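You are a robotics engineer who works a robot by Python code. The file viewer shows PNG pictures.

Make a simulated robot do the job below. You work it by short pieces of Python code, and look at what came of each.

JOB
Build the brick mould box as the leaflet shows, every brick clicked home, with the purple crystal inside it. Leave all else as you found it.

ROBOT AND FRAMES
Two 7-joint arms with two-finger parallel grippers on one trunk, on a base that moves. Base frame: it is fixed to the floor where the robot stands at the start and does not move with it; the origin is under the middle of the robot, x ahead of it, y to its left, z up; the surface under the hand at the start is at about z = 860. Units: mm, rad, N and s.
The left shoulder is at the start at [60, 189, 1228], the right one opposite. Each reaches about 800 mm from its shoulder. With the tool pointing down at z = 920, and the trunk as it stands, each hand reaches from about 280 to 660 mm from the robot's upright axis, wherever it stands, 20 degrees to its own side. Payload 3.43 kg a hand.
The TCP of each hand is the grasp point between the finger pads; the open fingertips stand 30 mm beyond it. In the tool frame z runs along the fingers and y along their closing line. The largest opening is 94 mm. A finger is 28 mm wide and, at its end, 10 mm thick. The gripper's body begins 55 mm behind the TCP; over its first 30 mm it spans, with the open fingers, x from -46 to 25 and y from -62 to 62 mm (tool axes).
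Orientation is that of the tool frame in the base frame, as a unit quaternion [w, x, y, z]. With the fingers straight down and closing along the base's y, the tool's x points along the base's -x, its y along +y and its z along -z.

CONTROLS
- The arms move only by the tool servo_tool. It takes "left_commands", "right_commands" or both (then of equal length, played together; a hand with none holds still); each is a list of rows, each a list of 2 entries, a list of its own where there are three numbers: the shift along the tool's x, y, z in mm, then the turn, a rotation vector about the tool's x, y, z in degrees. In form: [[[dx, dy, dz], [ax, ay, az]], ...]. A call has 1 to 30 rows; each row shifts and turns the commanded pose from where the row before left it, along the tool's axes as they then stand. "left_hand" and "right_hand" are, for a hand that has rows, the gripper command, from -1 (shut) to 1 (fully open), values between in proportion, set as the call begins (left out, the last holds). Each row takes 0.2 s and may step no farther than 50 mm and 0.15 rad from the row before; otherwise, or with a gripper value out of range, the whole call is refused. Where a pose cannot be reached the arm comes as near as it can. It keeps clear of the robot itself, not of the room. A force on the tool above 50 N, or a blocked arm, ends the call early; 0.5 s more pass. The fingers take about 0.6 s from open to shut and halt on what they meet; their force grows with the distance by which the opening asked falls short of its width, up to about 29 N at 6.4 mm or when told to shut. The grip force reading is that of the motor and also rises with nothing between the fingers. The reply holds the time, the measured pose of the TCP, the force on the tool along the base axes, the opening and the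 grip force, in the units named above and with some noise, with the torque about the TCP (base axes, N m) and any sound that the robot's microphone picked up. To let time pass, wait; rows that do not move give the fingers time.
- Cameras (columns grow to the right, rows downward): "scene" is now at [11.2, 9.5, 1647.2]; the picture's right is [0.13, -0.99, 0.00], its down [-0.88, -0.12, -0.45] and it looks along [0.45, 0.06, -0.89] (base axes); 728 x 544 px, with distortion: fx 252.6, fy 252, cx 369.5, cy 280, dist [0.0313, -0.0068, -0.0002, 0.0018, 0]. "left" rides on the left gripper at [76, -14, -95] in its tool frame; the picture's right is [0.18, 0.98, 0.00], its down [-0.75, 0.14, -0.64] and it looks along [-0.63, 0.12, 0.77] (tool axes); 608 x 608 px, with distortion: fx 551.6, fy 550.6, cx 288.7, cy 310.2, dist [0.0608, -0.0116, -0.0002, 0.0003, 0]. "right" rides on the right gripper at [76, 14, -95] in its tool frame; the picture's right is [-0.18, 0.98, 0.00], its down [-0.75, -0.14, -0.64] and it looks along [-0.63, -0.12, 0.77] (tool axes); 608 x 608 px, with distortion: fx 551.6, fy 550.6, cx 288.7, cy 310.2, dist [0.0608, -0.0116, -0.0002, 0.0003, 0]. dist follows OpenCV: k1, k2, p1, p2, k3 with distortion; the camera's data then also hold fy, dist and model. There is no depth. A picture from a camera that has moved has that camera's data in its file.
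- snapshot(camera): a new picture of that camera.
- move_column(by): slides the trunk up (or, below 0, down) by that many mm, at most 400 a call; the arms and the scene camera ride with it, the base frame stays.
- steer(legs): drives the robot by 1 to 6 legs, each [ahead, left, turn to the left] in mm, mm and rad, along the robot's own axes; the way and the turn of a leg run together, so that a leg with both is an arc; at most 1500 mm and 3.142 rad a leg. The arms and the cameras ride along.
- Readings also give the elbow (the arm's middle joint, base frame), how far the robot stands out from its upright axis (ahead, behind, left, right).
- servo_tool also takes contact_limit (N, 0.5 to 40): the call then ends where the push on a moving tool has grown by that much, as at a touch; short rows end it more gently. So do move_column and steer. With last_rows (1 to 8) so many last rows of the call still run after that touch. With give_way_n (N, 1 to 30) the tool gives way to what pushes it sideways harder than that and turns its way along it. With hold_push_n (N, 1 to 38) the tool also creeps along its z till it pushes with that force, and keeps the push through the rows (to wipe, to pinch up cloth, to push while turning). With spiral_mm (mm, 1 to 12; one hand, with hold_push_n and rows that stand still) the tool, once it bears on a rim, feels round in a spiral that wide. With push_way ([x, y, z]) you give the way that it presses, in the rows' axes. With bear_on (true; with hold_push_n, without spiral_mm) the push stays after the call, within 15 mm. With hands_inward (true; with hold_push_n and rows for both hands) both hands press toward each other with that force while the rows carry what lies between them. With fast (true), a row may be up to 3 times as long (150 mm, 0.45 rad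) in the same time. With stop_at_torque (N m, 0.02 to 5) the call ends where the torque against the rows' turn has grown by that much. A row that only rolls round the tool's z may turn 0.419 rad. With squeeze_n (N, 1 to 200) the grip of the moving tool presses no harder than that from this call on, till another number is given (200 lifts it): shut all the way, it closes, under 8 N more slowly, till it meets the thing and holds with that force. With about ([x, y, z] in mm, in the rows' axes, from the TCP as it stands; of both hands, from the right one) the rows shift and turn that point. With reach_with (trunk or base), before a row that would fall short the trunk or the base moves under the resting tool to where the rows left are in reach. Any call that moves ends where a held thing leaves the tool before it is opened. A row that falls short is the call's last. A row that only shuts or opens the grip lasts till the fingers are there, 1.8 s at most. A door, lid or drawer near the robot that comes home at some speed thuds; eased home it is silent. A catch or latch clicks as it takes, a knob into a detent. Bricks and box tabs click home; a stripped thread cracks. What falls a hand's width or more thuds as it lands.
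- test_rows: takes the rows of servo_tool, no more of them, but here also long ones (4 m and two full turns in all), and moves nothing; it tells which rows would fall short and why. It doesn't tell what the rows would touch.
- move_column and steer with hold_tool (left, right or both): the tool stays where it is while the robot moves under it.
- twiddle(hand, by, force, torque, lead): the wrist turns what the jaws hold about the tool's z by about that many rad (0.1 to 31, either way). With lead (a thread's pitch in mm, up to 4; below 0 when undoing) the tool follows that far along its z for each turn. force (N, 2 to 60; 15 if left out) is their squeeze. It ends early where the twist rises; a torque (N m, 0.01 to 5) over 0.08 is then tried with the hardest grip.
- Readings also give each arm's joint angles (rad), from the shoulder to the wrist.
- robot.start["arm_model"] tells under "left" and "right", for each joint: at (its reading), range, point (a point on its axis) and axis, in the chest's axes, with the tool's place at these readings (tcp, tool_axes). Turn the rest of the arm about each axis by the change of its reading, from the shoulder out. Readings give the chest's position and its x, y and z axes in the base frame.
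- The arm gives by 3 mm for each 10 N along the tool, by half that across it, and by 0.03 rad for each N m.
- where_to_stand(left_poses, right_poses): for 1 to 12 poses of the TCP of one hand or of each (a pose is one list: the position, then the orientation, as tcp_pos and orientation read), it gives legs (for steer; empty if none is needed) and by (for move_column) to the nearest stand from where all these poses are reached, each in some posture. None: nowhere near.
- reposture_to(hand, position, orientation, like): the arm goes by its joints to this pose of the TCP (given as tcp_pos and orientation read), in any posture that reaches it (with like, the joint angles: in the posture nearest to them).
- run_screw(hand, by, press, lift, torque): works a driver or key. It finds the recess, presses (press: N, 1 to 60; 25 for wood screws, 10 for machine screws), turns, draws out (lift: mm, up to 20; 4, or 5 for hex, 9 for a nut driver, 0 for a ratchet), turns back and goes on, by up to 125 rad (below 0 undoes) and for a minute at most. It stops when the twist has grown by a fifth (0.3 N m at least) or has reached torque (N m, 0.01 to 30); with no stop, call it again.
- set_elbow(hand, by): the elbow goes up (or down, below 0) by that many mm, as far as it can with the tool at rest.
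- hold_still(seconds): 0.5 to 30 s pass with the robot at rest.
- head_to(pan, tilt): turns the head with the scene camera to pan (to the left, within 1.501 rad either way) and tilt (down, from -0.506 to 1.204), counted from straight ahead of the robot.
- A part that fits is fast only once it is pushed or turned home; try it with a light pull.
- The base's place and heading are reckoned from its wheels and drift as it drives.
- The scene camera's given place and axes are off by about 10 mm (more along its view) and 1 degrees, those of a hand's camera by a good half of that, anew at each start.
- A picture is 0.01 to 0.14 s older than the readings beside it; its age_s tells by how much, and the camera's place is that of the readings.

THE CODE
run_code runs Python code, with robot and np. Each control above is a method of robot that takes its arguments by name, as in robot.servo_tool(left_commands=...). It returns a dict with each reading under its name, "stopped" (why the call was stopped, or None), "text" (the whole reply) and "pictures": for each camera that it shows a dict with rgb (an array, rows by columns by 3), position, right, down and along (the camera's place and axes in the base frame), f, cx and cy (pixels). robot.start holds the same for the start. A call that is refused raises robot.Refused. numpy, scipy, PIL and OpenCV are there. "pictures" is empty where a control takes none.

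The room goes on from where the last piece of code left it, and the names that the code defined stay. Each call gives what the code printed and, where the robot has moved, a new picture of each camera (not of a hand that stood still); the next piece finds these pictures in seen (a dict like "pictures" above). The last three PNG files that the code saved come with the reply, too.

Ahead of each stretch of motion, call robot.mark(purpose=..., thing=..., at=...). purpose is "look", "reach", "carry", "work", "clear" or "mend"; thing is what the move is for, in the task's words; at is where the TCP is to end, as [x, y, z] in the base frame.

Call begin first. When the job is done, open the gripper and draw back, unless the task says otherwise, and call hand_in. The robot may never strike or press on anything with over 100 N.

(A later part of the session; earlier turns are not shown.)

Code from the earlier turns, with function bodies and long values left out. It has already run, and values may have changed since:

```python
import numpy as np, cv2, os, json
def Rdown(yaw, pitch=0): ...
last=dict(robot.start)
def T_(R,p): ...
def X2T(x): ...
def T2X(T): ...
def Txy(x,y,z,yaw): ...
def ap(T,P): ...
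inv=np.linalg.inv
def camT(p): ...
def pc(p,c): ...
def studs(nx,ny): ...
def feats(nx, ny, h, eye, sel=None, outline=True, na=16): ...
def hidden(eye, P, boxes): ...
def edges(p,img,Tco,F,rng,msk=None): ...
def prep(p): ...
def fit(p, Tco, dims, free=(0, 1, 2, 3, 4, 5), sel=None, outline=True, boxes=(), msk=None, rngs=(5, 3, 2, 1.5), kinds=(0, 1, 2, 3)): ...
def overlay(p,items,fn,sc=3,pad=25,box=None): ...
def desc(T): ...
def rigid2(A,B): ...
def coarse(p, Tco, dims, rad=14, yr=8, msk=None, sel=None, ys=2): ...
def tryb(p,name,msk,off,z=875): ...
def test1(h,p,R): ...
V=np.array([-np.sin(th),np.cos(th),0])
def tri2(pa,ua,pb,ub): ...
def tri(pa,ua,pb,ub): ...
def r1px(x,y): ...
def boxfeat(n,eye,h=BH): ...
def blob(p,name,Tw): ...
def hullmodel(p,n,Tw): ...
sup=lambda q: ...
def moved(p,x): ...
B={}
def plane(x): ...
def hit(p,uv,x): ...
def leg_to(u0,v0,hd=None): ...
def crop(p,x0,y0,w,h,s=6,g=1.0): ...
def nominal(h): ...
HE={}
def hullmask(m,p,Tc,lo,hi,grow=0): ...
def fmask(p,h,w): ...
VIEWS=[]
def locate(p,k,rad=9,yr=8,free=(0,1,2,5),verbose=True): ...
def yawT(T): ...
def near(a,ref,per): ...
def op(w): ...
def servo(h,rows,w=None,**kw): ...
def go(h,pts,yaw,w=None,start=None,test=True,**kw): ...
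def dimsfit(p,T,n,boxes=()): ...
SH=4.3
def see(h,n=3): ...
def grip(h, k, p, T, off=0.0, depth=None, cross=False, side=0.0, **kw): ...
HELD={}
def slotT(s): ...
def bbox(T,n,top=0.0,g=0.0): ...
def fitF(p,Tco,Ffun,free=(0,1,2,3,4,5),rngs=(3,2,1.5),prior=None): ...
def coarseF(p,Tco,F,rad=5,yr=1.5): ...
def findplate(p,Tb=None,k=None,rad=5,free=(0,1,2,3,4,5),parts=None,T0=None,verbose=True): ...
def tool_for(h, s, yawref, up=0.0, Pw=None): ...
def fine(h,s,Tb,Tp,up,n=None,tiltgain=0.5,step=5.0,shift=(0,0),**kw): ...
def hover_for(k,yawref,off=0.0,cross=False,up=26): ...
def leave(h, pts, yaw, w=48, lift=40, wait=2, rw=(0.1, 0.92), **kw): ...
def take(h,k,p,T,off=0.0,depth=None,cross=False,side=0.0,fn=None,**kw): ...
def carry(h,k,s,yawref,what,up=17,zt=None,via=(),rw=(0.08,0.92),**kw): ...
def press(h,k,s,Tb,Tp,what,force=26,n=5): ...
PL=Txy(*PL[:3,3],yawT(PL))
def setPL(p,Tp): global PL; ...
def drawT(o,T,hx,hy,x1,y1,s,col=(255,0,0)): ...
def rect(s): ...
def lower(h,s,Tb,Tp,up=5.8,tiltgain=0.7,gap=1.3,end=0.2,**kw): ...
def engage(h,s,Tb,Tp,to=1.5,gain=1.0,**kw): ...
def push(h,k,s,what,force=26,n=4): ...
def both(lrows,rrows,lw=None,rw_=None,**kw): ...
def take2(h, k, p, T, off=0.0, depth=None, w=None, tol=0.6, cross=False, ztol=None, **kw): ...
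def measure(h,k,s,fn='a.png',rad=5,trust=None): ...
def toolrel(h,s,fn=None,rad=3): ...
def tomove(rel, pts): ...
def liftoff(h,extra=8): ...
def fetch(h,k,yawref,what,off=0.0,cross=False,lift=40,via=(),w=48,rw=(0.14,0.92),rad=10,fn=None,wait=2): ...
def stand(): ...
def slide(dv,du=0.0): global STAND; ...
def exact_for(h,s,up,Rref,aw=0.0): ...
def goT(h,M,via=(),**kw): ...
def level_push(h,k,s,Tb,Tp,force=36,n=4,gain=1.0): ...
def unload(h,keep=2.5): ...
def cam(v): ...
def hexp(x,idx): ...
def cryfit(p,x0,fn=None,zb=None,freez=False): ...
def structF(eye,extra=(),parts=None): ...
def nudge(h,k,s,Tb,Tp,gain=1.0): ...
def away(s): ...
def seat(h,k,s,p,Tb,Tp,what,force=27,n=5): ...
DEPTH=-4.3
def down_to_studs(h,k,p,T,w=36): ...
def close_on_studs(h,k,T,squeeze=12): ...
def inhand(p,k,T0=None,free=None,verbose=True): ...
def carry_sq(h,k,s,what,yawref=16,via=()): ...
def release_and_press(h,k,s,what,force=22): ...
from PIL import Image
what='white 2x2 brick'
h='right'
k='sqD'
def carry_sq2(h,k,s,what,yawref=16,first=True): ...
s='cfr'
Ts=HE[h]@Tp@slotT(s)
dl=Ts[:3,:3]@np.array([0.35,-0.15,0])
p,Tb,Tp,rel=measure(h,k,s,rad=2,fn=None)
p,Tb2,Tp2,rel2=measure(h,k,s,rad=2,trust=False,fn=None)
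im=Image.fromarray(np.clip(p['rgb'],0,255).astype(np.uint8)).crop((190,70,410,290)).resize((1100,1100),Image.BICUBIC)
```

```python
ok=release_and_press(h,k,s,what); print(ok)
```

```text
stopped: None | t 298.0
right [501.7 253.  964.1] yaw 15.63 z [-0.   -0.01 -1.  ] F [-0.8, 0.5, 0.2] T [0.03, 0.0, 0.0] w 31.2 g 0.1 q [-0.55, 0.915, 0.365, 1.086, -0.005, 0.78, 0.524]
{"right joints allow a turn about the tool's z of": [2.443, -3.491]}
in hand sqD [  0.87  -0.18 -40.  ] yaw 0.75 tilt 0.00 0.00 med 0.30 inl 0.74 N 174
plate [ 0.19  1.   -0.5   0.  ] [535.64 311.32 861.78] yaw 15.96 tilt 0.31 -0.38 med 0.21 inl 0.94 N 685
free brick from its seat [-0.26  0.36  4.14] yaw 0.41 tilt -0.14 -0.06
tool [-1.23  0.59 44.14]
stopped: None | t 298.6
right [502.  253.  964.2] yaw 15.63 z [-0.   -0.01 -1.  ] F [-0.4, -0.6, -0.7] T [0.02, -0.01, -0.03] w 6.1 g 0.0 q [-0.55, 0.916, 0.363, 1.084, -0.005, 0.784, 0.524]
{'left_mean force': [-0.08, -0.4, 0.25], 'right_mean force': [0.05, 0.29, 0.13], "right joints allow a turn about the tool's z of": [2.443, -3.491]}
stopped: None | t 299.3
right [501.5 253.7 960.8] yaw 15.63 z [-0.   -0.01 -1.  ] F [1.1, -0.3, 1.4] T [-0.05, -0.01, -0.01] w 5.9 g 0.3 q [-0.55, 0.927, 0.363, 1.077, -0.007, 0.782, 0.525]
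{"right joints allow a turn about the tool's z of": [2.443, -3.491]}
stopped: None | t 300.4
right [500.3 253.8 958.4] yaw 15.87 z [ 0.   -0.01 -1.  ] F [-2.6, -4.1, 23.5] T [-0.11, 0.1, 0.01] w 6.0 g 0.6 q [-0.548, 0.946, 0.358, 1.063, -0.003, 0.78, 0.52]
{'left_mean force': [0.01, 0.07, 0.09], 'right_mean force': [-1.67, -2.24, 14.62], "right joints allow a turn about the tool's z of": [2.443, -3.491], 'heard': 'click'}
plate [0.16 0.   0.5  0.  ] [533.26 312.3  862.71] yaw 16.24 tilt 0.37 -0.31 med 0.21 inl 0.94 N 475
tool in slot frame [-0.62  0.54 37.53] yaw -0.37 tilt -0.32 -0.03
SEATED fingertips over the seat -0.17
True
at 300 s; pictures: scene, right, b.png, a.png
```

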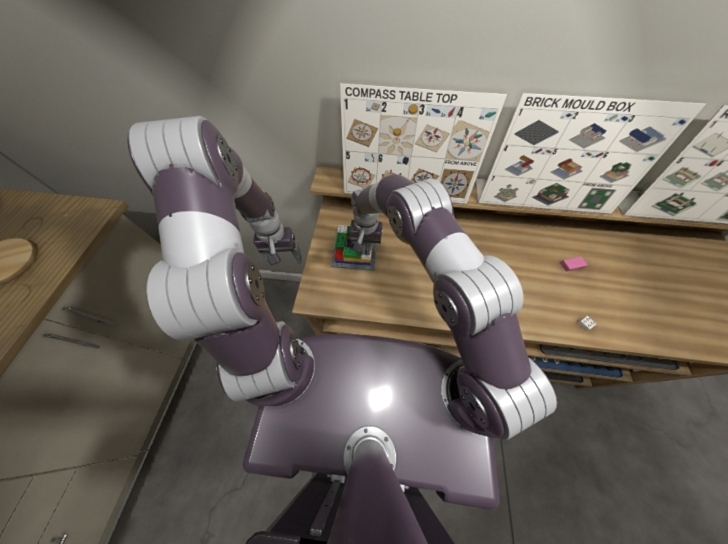

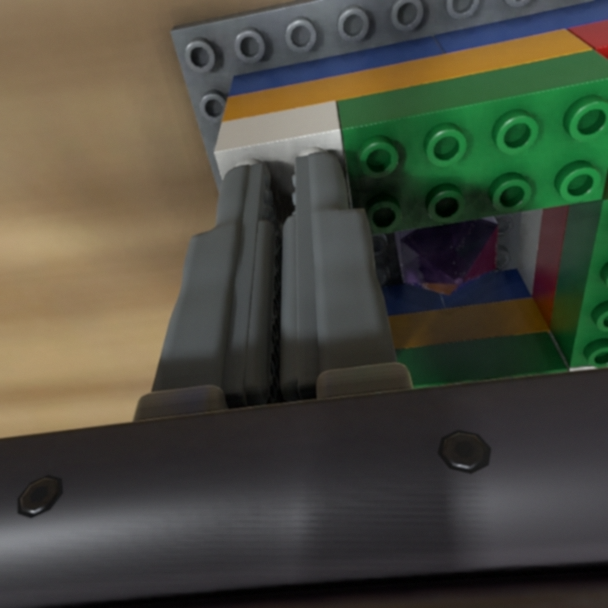

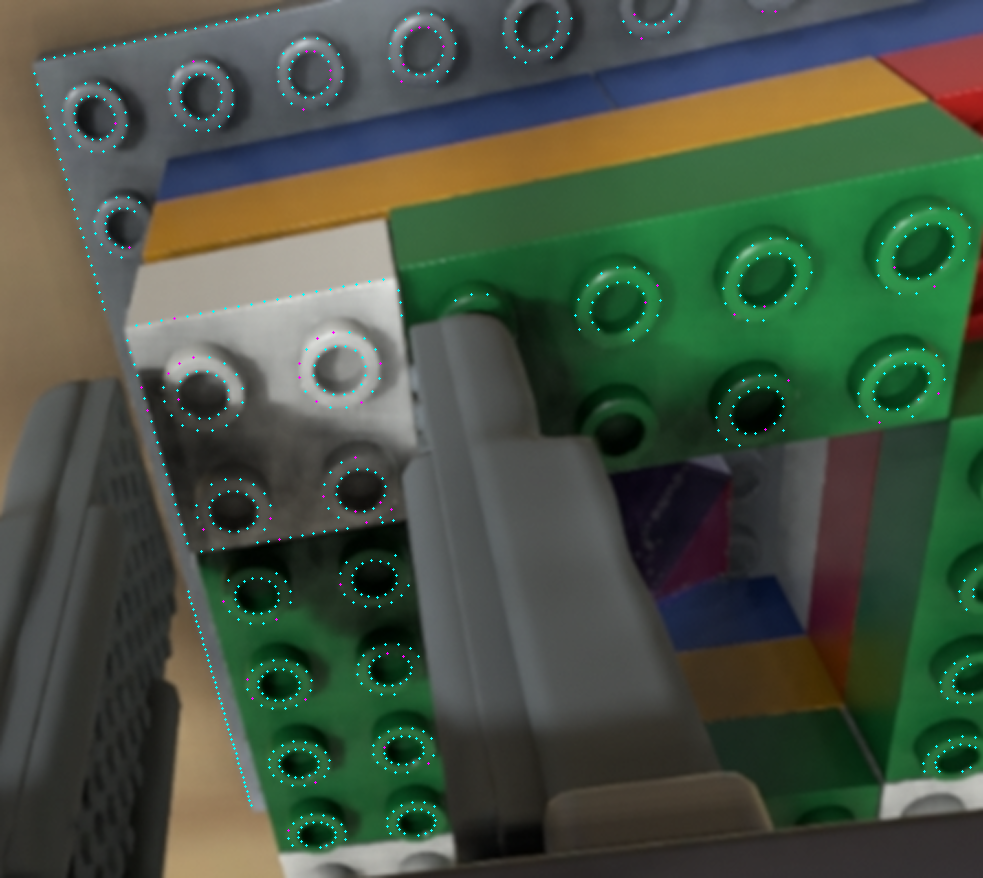

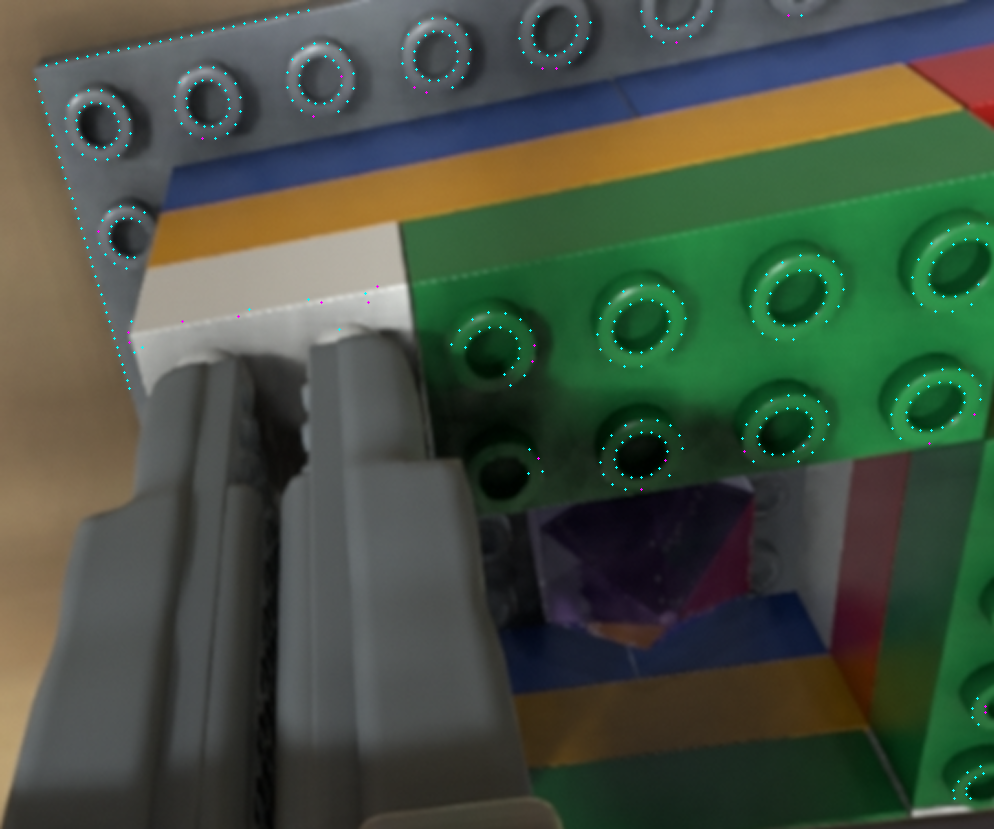

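```python
k='sqC'
robot.mark(purpose='clear',thing='white 2x2 corner brick',at=[500,254,980])
liftoff(h)
q,yw=hover_for(k,-30,1); q=q+[-1,3,0]
robot.mark(purpose='reach',thing=what,at=list(q-[0,0,26+DEPTH]))
leave(h,[[q[0],q[1],q[2]+18],q],yw,w=42,lift=16,rw=(0.1,0.9),wait=0)
p=see(h); T,i=locate(p,k,rad=12,yr=12); p['obs'][k]=T; overlay(p,[(T,i)],'a.png',3,pad=60)
```

```text
stopped: None | t 301.3
right [500.7 252.5 965.4] yaw 15.63 z [-0.   -0.01 -1.  ] F [0.1, 0.0, -0.7] T [-0.01, 0.04, 0.0] w 6.1 g 0.1 q [-0.55, 0.916, 0.363, 1.084, -0.005, 0.785, 0.524]
{"right joints allow a turn about the tool's z of": [2.443, -3.491]}
stopped: None | t 306.4
right [ 531.6 -483.7  927.8] yaw -29.66 z [ 0.01  0.   -1.  ] F [-0.3, 0.2, -0.3] T [0.01, -0.04, -0.01] w 42.2 g 0.1 q [1.026, 1.159, 0.265, 0.85, 0.012, 0.862, -0.271]
{"right joints allow a turn about the tool's z of": [3.142, -2.618]}
sqC [ 0.15  1.    1.5  -6.  ] [ 532.   -485.86  875.97] yaw -35.75 tilt 0.00 0.00 med 0.25 inl 0.79 [-0.15  0.3 ]
at 306 s; pictures: scene, right, a.png
```

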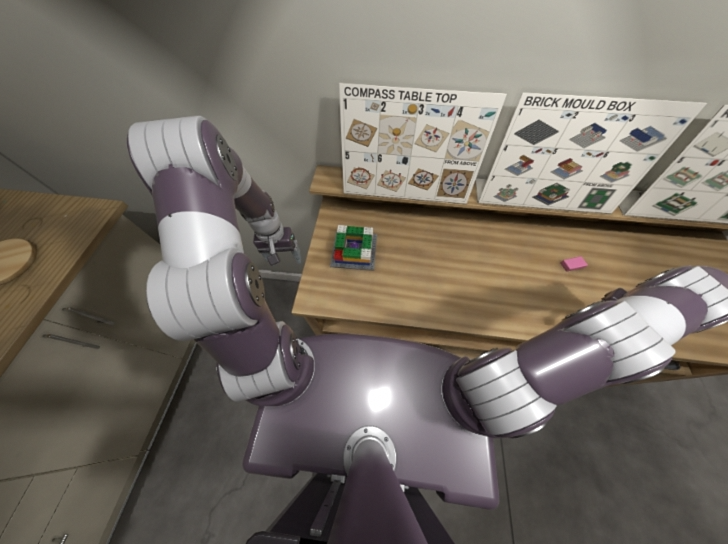

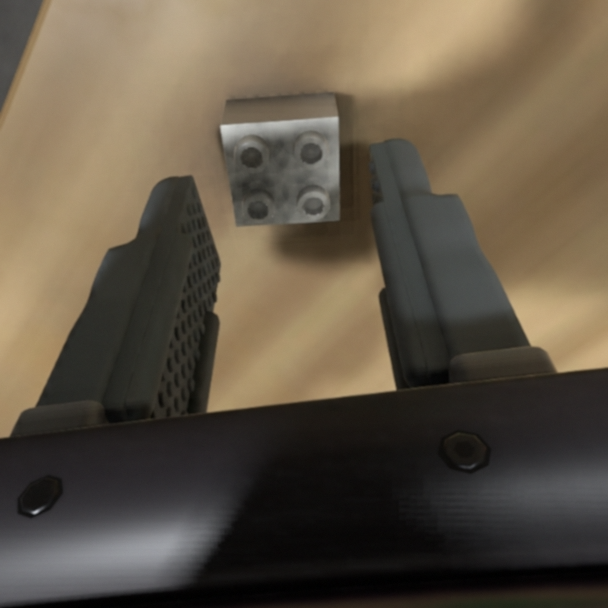

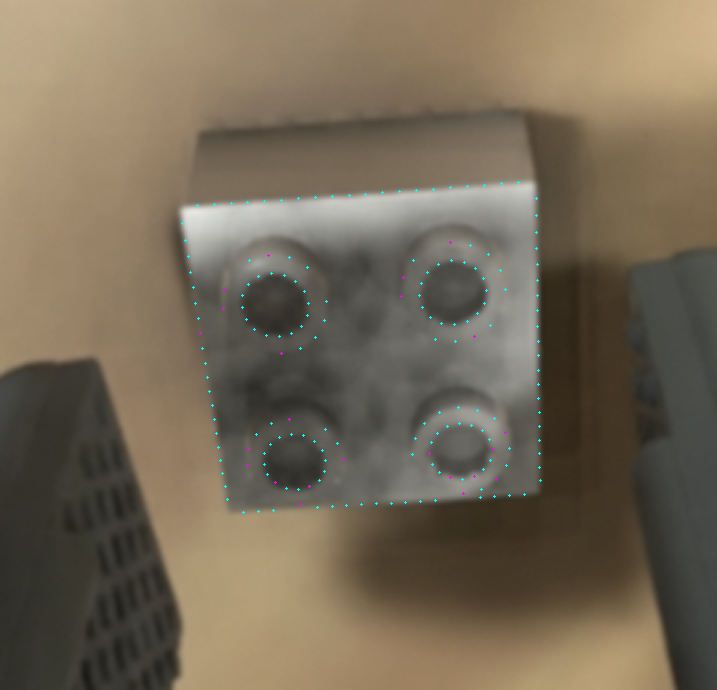

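```python
B[k]=p['Tc']@T
p,T,i=down_to_studs(h,k,p,T); overlay(p,[(T,i)],'a.png',5,pad=50)
```

```text
stopped: None | t 307.2
right [ 530.9 -484.4  909.4] yaw -36.11 z [-0.    0.01 -1.  ] F [0.1, 1.3, -1.1] T [-0.03, 0.01, -0.01] w 35.7 g 0.1 q [1.026, 1.22, 0.251, 0.808, 0.002, 0.866, -0.152]
{"right joints allow a turn about the tool's z of": [3.142, -2.793]}
in hand sqC [  1.46   0.35 -33.15] yaw 0.37 tilt 0.00 0.00 med 0.31 inl 0.60 N 158
at 307 s; pictures: scene, right, a.png
```

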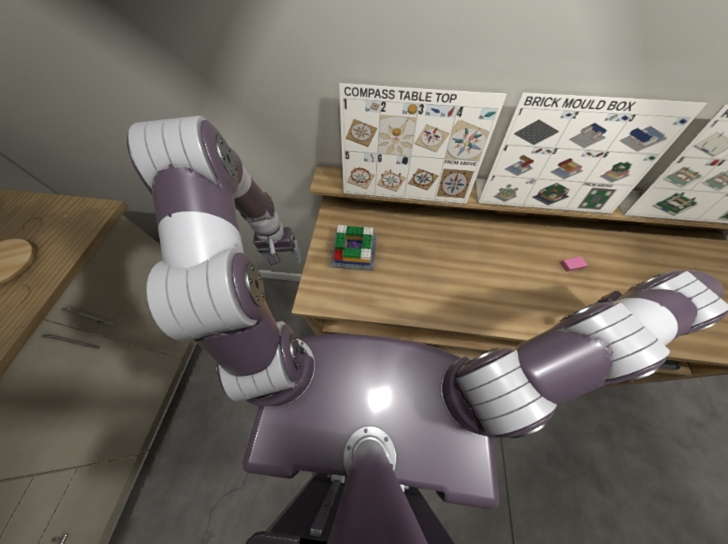

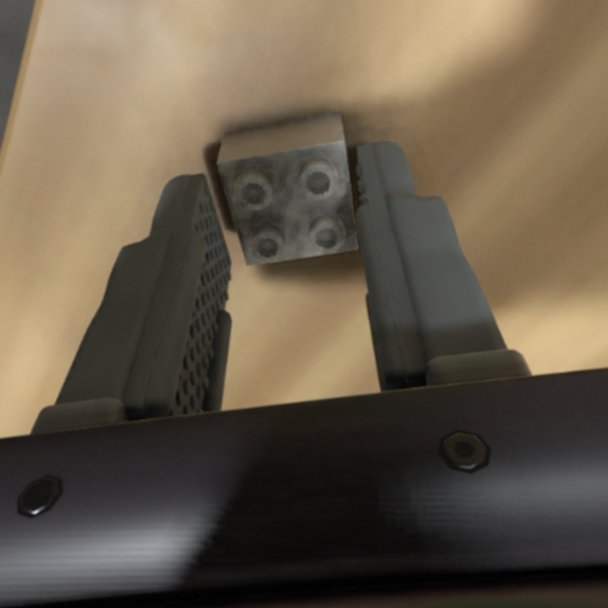

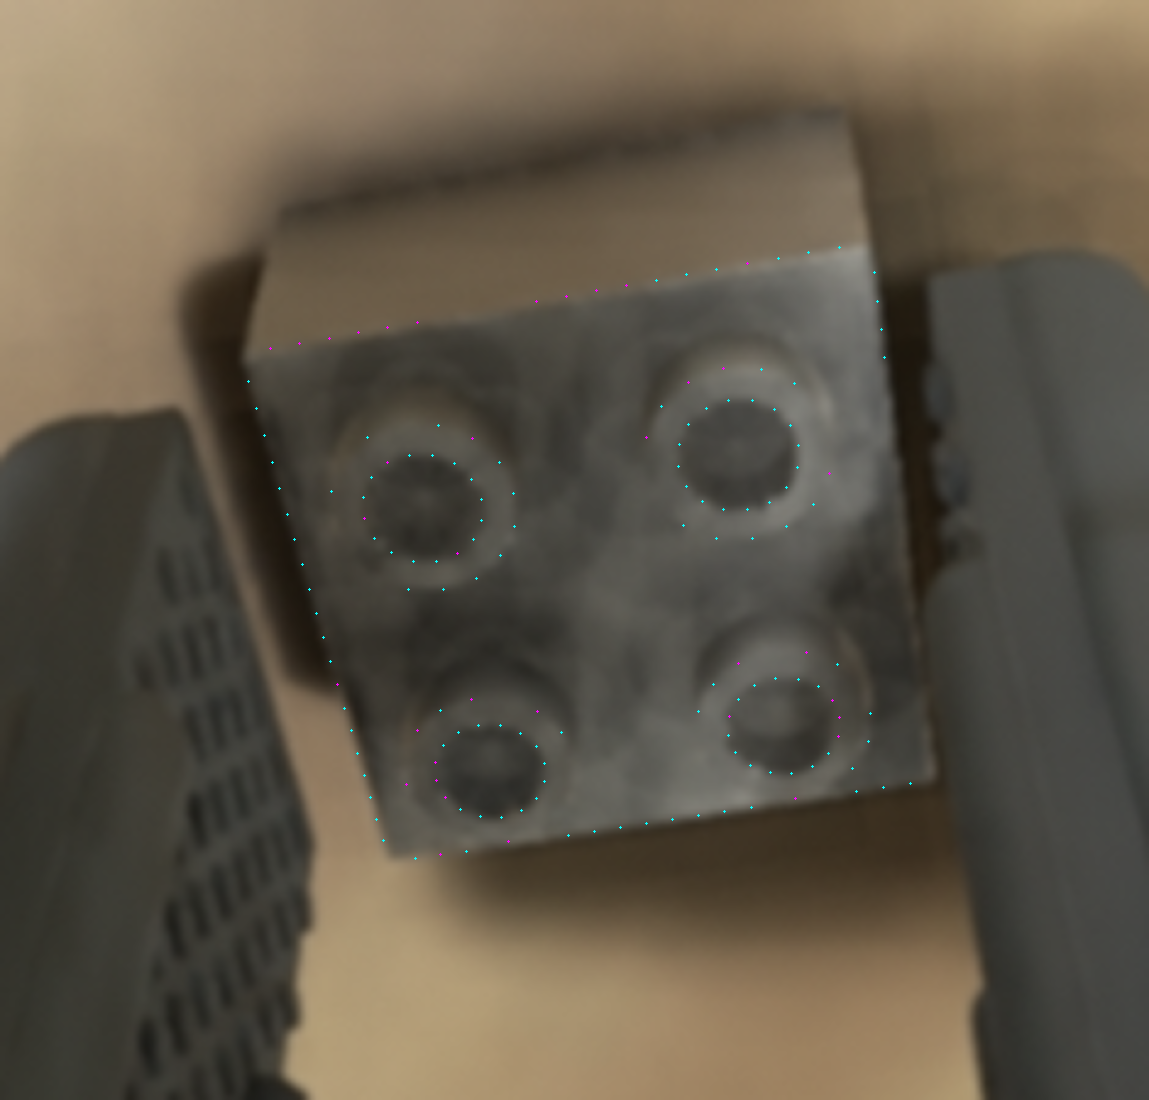

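```python
pp=close_on_studs(h,k,T); print(pp is None,last[h+'_width'])
```

```text
stopped: None | t 307.9
right [ 529.9 -483.3  911.7] yaw -36.11 z [-0.  0. -1.] F [-0.4, 0.2, 0.1] T [0.0, 0.02, -0.03] w 35.7 g 0.0 q [1.026, 1.213, 0.255, 0.813, 0.002, 0.862, -0.154]
{"right joints allow a turn about the tool's z of": [3.142, -2.793]}
in hand sqC [  1.77  -0.25 -34.87] yaw 0.14 tilt 0.00 -0.00 med 0.43 inl 0.55 N 162
stopped: None | t 308.8
right [ 530.2 -483.3  911.8] yaw -36.00 z [-0.01  0.01 -1.  ] F [-1.7, -0.1, 1.1] T [-0.03, 0.0, 0.01] w 25.0 g 11.5 q [1.025, 1.22, 0.25, 0.806, 0.0, 0.873, -0.152]
{'left_mean force': [0.21, -0.06, -0.07], 'right_mean force': [0.1, 0.04, 0.48], "right joints allow a turn about the tool's z of": [3.142, -2.793]}
in hand sqC [  1.4   -0.01 -34.83] yaw 0.41 tilt 0.00 0.00 med 0.39 inl 0.37 N 103
False 25.0
at 309 s; pictures: scene, right, a.png
```

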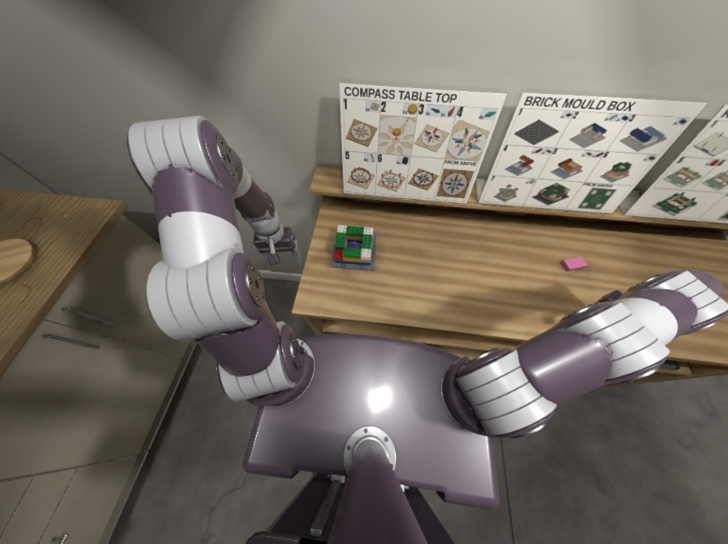

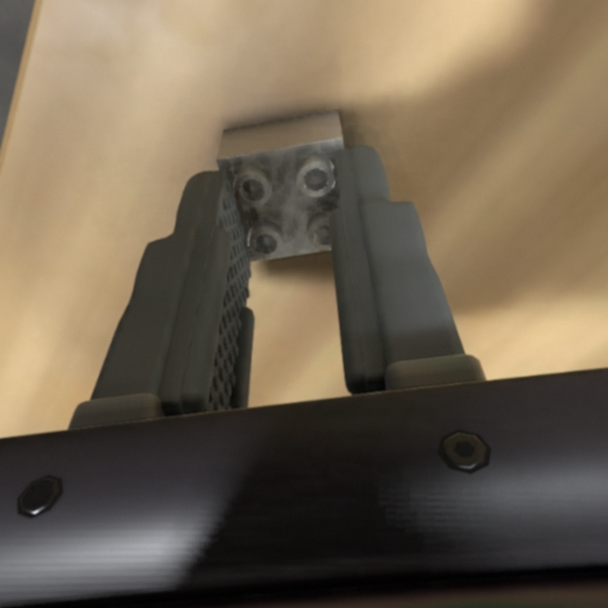

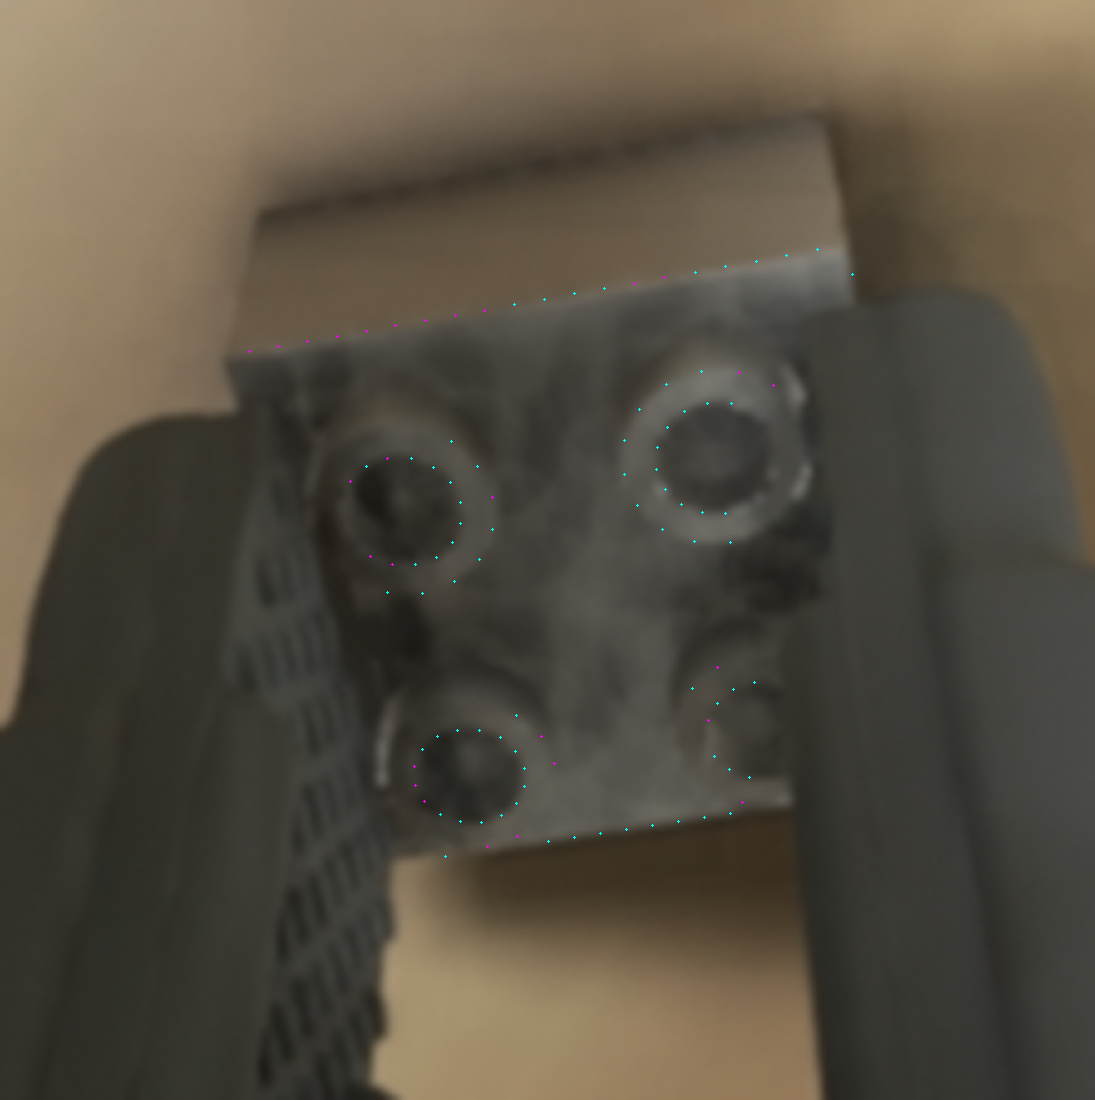

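```python
s='cfl'; c=(PL@slotT(s))[:3,3]
print(c)
for up in [40,60,80,100]:
    for dz in [34,63,72]:
        for ex in [0,10]:
            d=(c-np.array([148,-109,0]))*[1,1,0]; d/=np.linalg.norm(d)
            print('trunk',up,'dz',dz,'margin',ex,test1('right',c+[0,0,dz-up]+d*ex,Rdown(16))[:120])
for dv in [30,45,60]:
    for dz in [34,72]:
        print('slide',dv,dz,test1('right',c+[0,0,dz]-V*dv,Rdown(16))[:120])
print(last.get('chest'), stand())
```

```text
[473.76 344.97 920.31]
trunk 40 dz 34 margin 0 every row is in reach
trunk 40 dz 34 margin 10 right hand would fall short: row 1 (row 1: joint 6 at its end (1 is at the shoulder); short by 6.0 mm and 0.0 rad; no cl
trunk 40 dz 63 margin 0 every row is in reach
trunk 40 dz 63 margin 10 right hand would fall short: row 1 (row 1: joint 6 at its end (1 is at the shoulder); short by 8.0 mm and 0.0 rad; no cl
trunk 40 dz 72 margin 0 every row is in reach
trunk 40 dz 72 margin 10 right hand would fall short: row 1 (row 1: joint 6 at its end (1 is at the shoulder); short by 10.0 mm and 0.017 rad; no
trunk 60 dz 34 margin 0 every row is in reach
trunk 60 dz 34 margin 10 right hand would fall short: row 1 (row 1: joint 6 at its end (1 is at the shoulder); short by 6.0 mm and 0.0 rad; no cl
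trunk 60 dz 63 margin 0 every row is in reach
trunk 60 dz 63 margin 10 every row is in reach
trunk 60 dz 72 margin 0 every row is in reach
trunk 60 dz 72 margin 10 right hand would fall short: row 1 (row 1: joint 6 at its end (1 is at the shoulder); short by 8.0 mm and 0.0 rad; no cl
trunk 80 dz 34 margin 0 every row is in reach
trunk 80 dz 34 margin 10 right hand would fall short: row 1 (row 1: joint 6 at its end (1 is at the shoulder); short by 7.0 mm and 0.0 rad; no cl
trunk 80 dz 63 margin 0 every row is in reach
trunk 80 dz 63 margin 10 right hand would fall short: row 1 (row 1: joint 6 at its end (1 is at the shoulder); short by 6.0 mm and 0.0 rad; no cl
trunk 80 dz 72 margin 0 every row is in reach
trunk 80 dz 72 margin 10 right hand would fall short: row 1 (row 1: joint 6 at its end (1 is at the shoulder); short by 6.0 mm and 0.0 rad; no cl
trunk 100 dz 34 margin 0 every row is in reach
trunk 100 dz 34 margin 10 right hand would fall short: row 1 (row 1: joint 6 at its end (1 is at the shoulder); short by 10.0 mm and 0.017 rad; no
trunk 100 dz 63 margin 0 every row is in reach
trunk 100 dz 63 margin 10 right hand would fall short: row 1 (row 1: joint 6 at its end (1 is at the shoulder); short by 6.0 mm and 0.0 rad; no cl
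trunk 100 dz 72 margin 0 every row is in reach
trunk 100 dz 72 margin 10 right hand would fall short: row 1 (row 1: joint 6 at its end (1 is at the shoulder); short by 6.0 mm and 0.0 rad; no cl
slide 30 34 every row is in reach
slide 30 72 every row is in reach
slide 45 34 every row is in reach
slide 45 72 every row is in reach
slide 60 34 every row is in reach
slide 60 72 every row is in reach
None (np.float64(58.28095546190878), np.float64(48.78094126241319), np.float64(14.057086885935925))
at 309 s; pictures: scene
```

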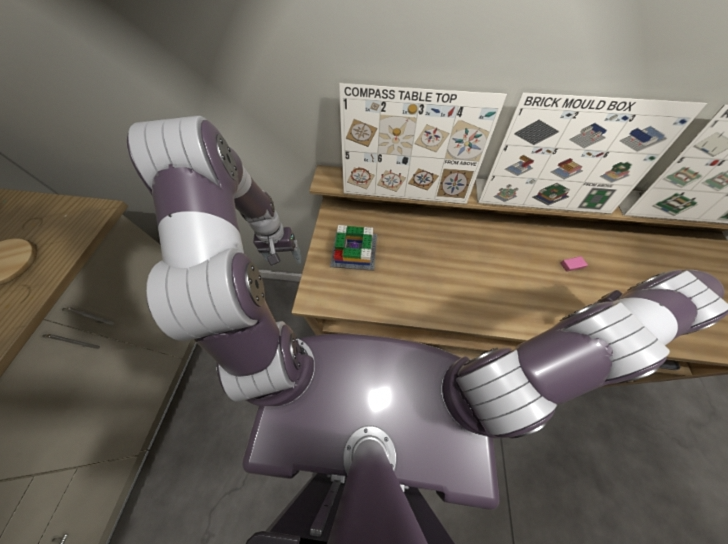

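```python
q,yw=tool_for(h,s,16,28); robot.mark(purpose='carry',thing=what,at=list(q-[0,0,25]))
servo(h,[[[0,0,-4],[0,0,0]],[[0,0,-9],[0,0,0]],[[0,0,-9],[0,0,0]]])
p=see(h); T,i=inhand(p,k); d_=(HE[h]@T-HELD[h])[:3,3]; print(d_)
assert np.linalg.norm(d_)<1.8 and 23<last[h+'_width']<27,'slipped'
slide(50)
p,Tb,Tp,rel=carry_sq2(h,k,s,what,yawref=16,first=False)
```

```text
stopped: None | t 309.8
right [ 531.5 -484.7  934.3] yaw -36.00 z [-0.01  0.01 -1.  ] F [0.1, 0.1, 0.0] T [-0.04, 0.0, -0.01] w 25.0 g 11.2 q [1.026, 1.157, 0.257, 0.846, 0.0, 0.89, -0.152]
{"right joints allow a turn about the tool's z of": [3.142, -2.793]}
in hand sqC [  2.6   -0.23 -36.9 ] yaw 0.07 tilt 0.00 -0.00 med 0.39 inl 0.34 N 107
[-1.2  -0.23  2.08]
Traceback (most recent call last):
  File "code120", line 4, in <module>
    assert np.linalg.norm(d_)<1.8 and 23<last[h+'_width']<27,'slipped'
           ^^^^^^^^^^^^^^^^^^^^^^^^^^^^^^^^^^^^^^^^^^^^^^^^^
AssertionError: slipped
at 310 s; pictures: scene, right
```

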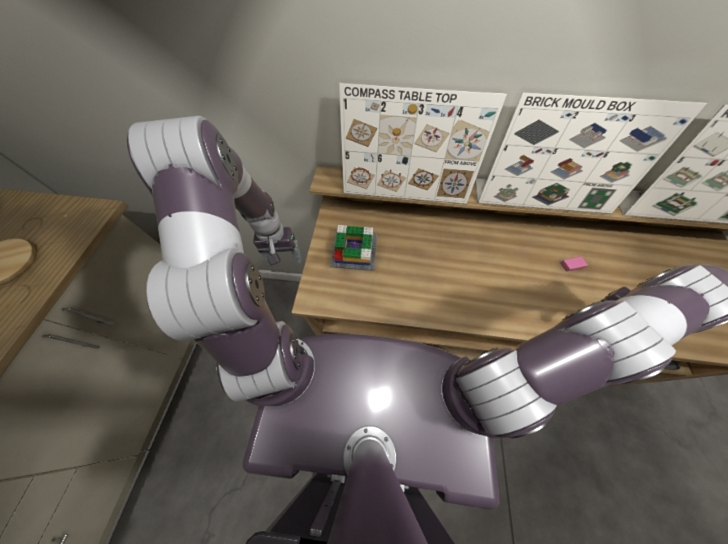

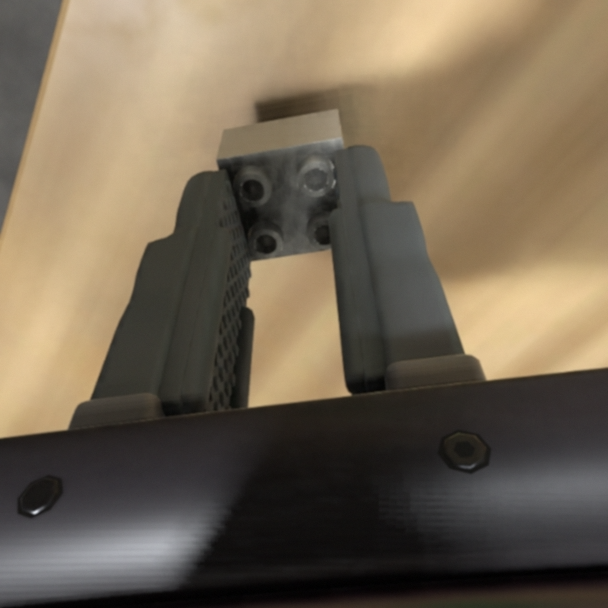

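```python
pa=VIEWS[-2]; pb=see(h,6)
def cr(p,box=(205,95,365,275),z=4,g=1.8): return Image.fromarray(np.clip(p['rgb']*g,0,255).astype(np.uint8)).crop(box).resize(((box[2]-box[0])*z,(box[3]-box[1])*z),Image.BICUBIC)
# the earlier brick, held the same way, for comparison
pD=[v for v in VIEWS if v.get('h')=='right' and 24<v['w']<26 and abs(v['Tt'][1,3]+327)<4][-1]
ims=[cr(pa),cr(pb),cr(pD,g=1.2)]
W=Image.new('RGB',(sum(i.width for i in ims),ims[0].height))
x=0
for i_ in ims: W.paste(i_,(x,0)); x+=i_.width
W.save('a.png')
T,i=inhand(pb,k)
```

```text
in hand sqC [  2.63  -0.26 -36.98] yaw 0.11 tilt -0.00 -0.00 med 0.48 inl 0.35 N 110
at 310 s; pictures: a.png
```

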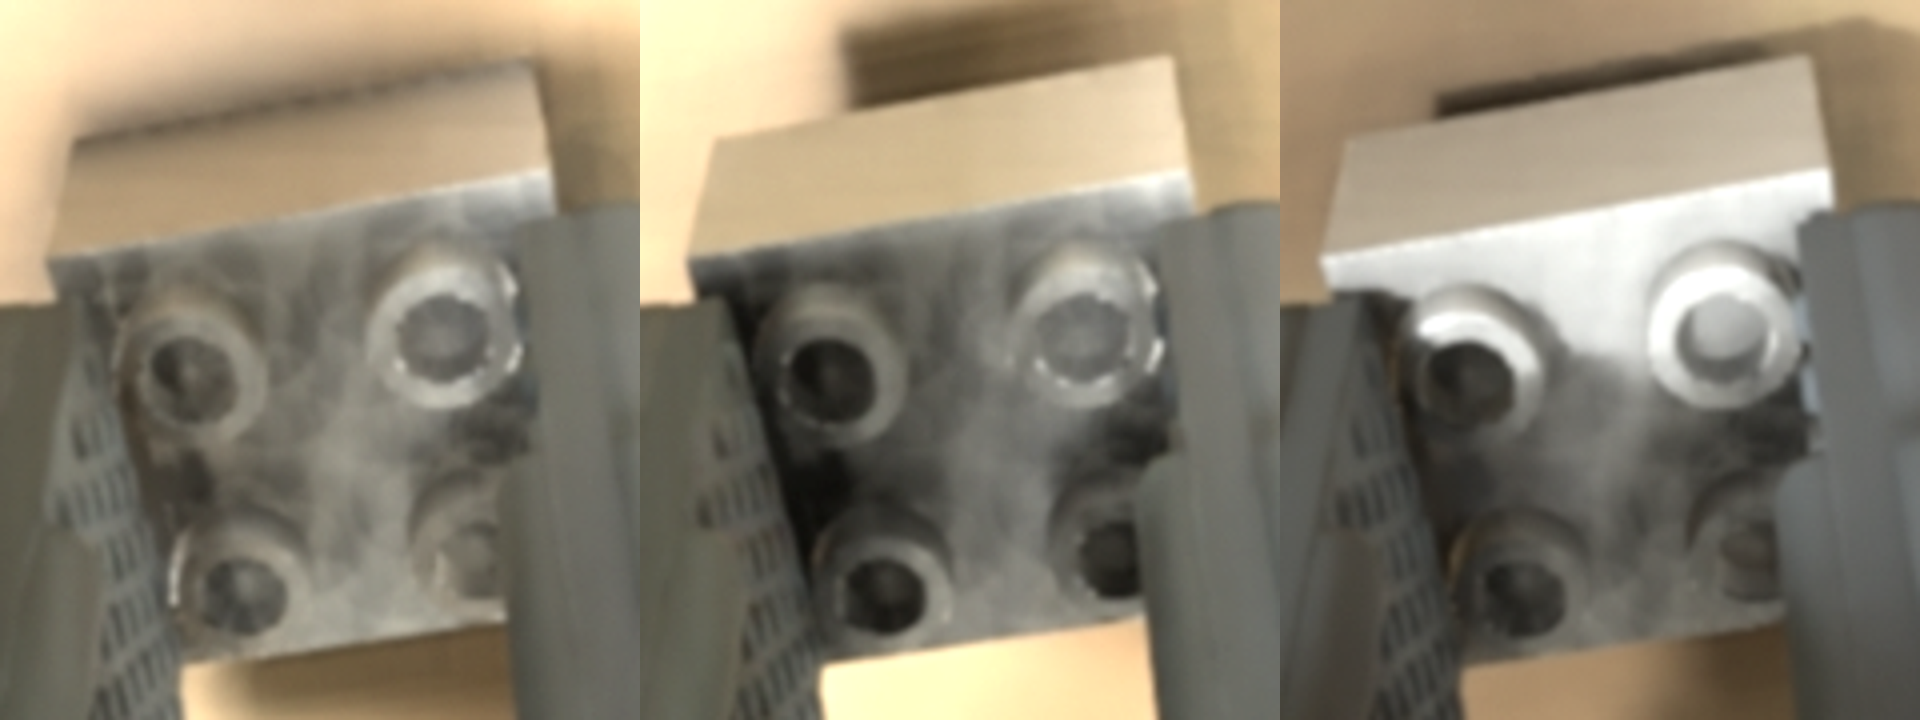

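```python
q,yw=tool_for(h,s,16,28); robot.mark(purpose='carry',thing=what,at=list(q-[0,0,25]))
slide(50)
p,Tb,Tp,rel=carry_sq2(h,k,s,what,yawref=16,first=False)
```

```text
stopped: None | t 311.3
left [ 336.   510.4 1007. ] yaw 25.54 z [ 0. -0. -1.] F [-0.2, -0.4, -0.4] T [-0.03, -0.02, 0.02] w 70.4 g 0.1 q [0.36, 0.316, 0.667, 1.696, 0.01, 0.461, -0.171]
right [ 518.7 -433.2  933.5] yaw -36.00 z [-0.01  0.01 -1.  ] F [-0.2, -0.9, 0.1] T [0.04, -0.02, 0.0] w 25.0 g 11.5 q [1.025, 1.159, 0.255, 0.845, 0.0, 0.89, -0.152]
stand (np.float64(58.95474940026618), np.float64(100.98166924324342), np.float64(14.093218224438425))
stopped: None | t 316.6
right [471.6 345.  981.4] yaw 15.98 z [-0. -0. -1.] F [-1.3, -0.4, 0.1] T [0.0, -0.01, 0.0] w 25.0 g 11.3 q [-0.632, 0.958, 0.312, 0.995, -0.003, 0.878, 0.602]
{"right joints allow a turn about the tool's z of": [2.269, -3.491]}
in hand sqC [  1.35  -0.08 -34.88] yaw 0.27 tilt 0.00 -0.00 med 0.25 inl 0.50 N 119
plate [ 0.19  1.5  -0.5   0.  ] [535.2  312.37 861.27] yaw 16.23 tilt 0.44 -0.11 med 0.21 inl 0.96 N 932
brick from its seat (slot axes): [-3.28  0.87 27.4 ] yaw 0.16 tilt -0.31 0.01
at 317 s; pictures: scene, right, left, a.png
```

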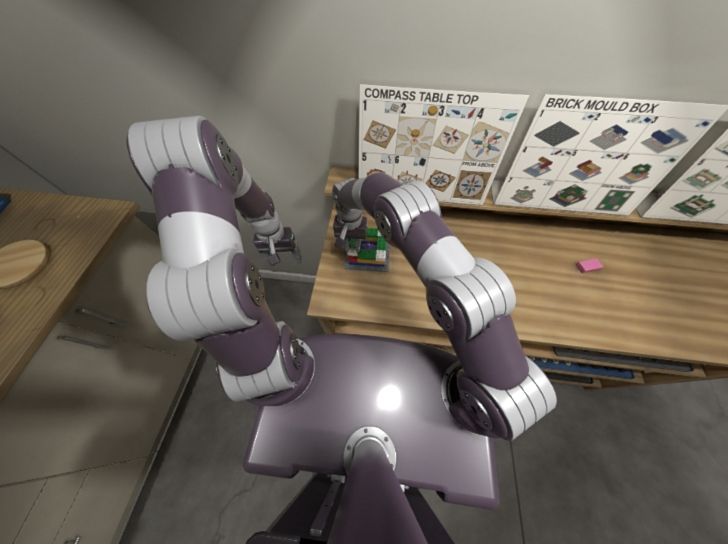

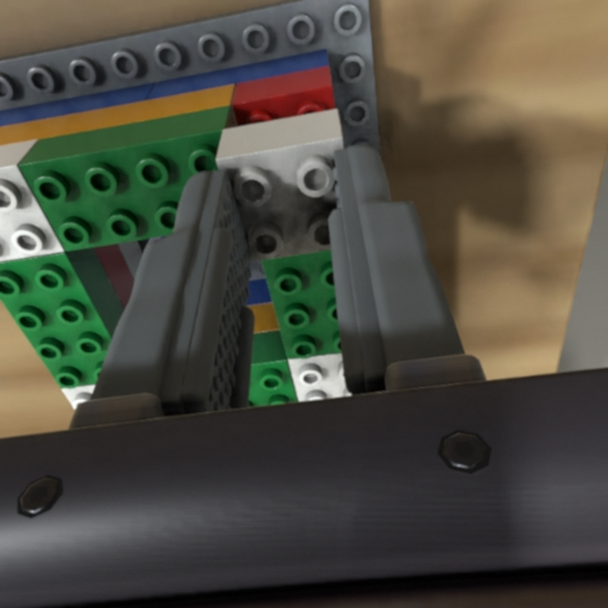

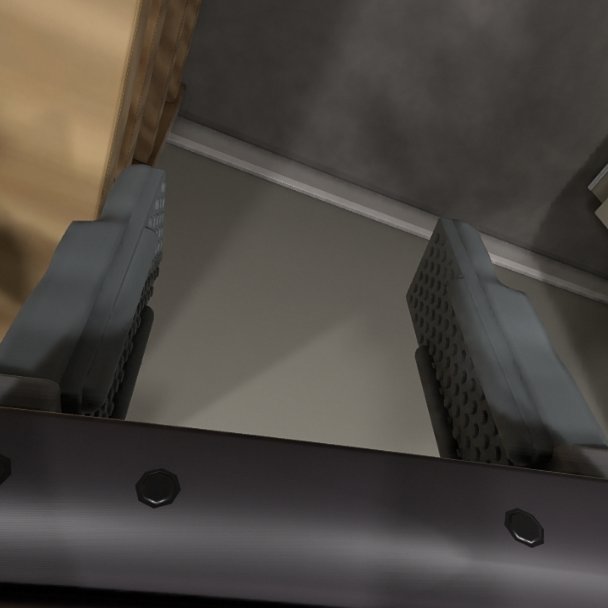

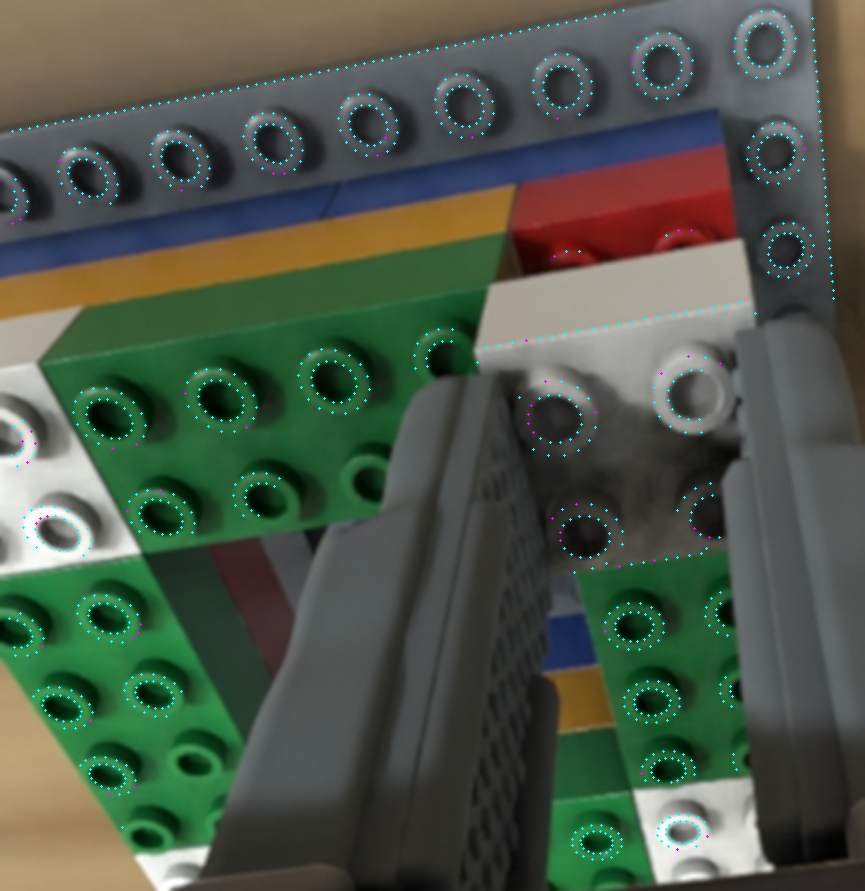

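```python
setPL(p,Tp)
Ts=HE[h]@Tp@slotT(s); Hn=(HE[h]@p['obs']['held']).copy(); Hn[:3,3]+=Ts[:3,:3]@np.array([0.38,-0.25,-0.8]); HELD[h]=Hn; Tb=inv(HE[h])@Hn
r=lower(h,s,Tb,Tp,up=7.8,tiltgain=0.5,gap=1.4,end=0.7,contact_limit=3); p,Tb,Tp,rel=measure(h,k,s,rad=3)
```

```text
stopped: None | t 318.2
right [471.6 346.2 963.7] yaw 15.98 z [-0.   -0.01 -1.  ] F [-0.2, -0.8, 0.2] T [-0.01, -0.03, 0.02] w 25.0 g 11.3 q [-0.63, 1.007, 0.312, 0.965, -0.003, 0.859, 0.602]
{"right joints allow a turn about the tool's z of": [2.269, -3.491]}
in hand sqC [  1.25  -0.04 -34.66] yaw 0.30 tilt 0.00 -0.00 med 0.27 inl 0.49 N 115
plate [ 0.16 -0.5   0.    0.  ] [533.65 312.34 862.56] yaw 16.22 tilt 0.53 -0.21 med 0.22 inl 0.94 N 804
brick from its seat (slot axes): [-1.16  1.15  7.58] yaw 0.04 tilt -0.27 0.02
at 318 s; pictures: scene, right, a.png
```

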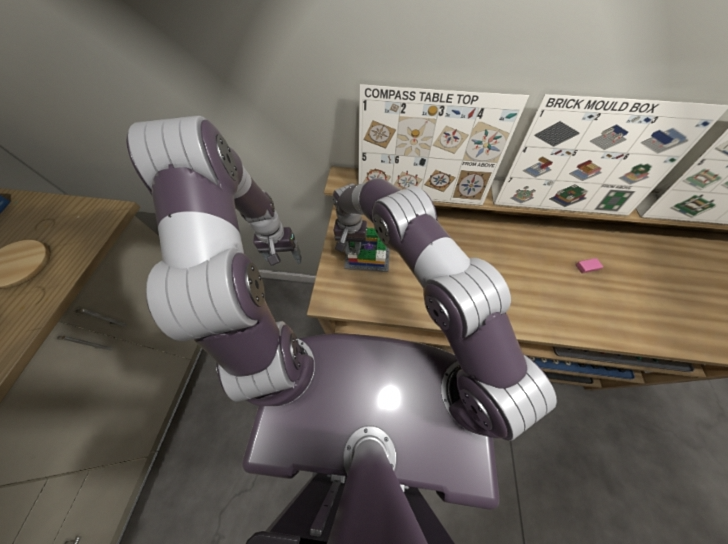

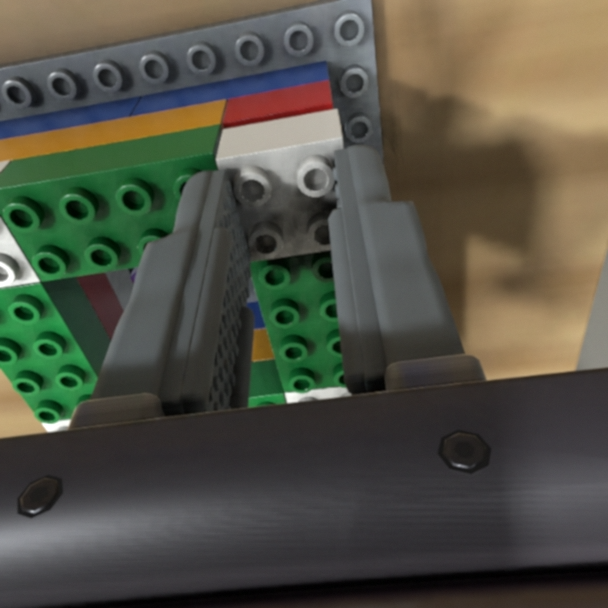

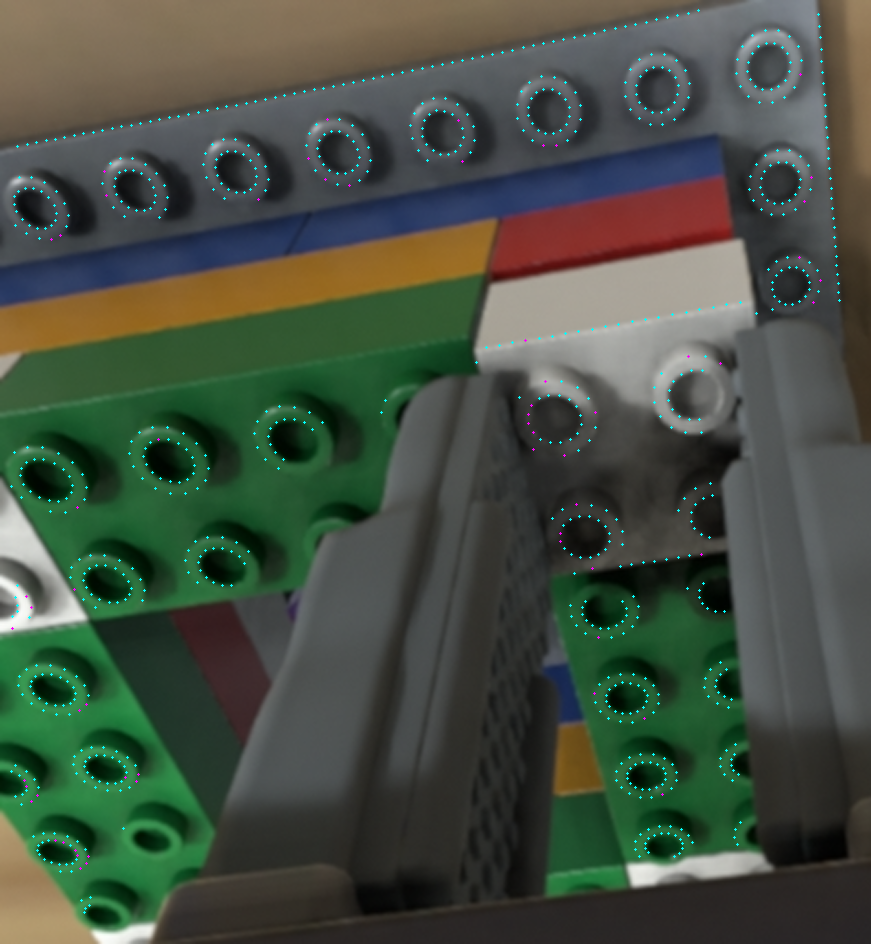

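```python
r=engage(h,s,Tb,Tp,to=2.4,gain=1.0); p,Tb,Tp,rel=measure(h,k,s,rad=2)
```

```text
stopped: None | t 319.2
right [472.8 344.4 959.8] yaw 15.98 z [-0. -0. -1.] F [-0.4, 0.2, 2.3] T [-0.01, 0.02, -0.01] w 25.0 g 11.3 q [-0.627, 1.018, 0.314, 0.96, -0.002, 0.852, 0.595]
{"right joints allow a turn about the tool's z of": [2.269, -3.491]}
in hand sqC [  1.26  -0.05 -34.65] yaw 0.19 tilt 0.00 -0.00 med 0.24 inl 0.51 N 115
plate [ 0.14 -0.5  -1.    0.  ] [533.82 311.59 862.94] yaw 16.25 tilt 0.38 -0.19 med 0.22 inl 0.95 N 782
brick from its seat (slot axes): [-0.16 -0.02  3.41] yaw 0.00 tilt -0.25 0.09
at 319 s; pictures: scene, right, a.png
```

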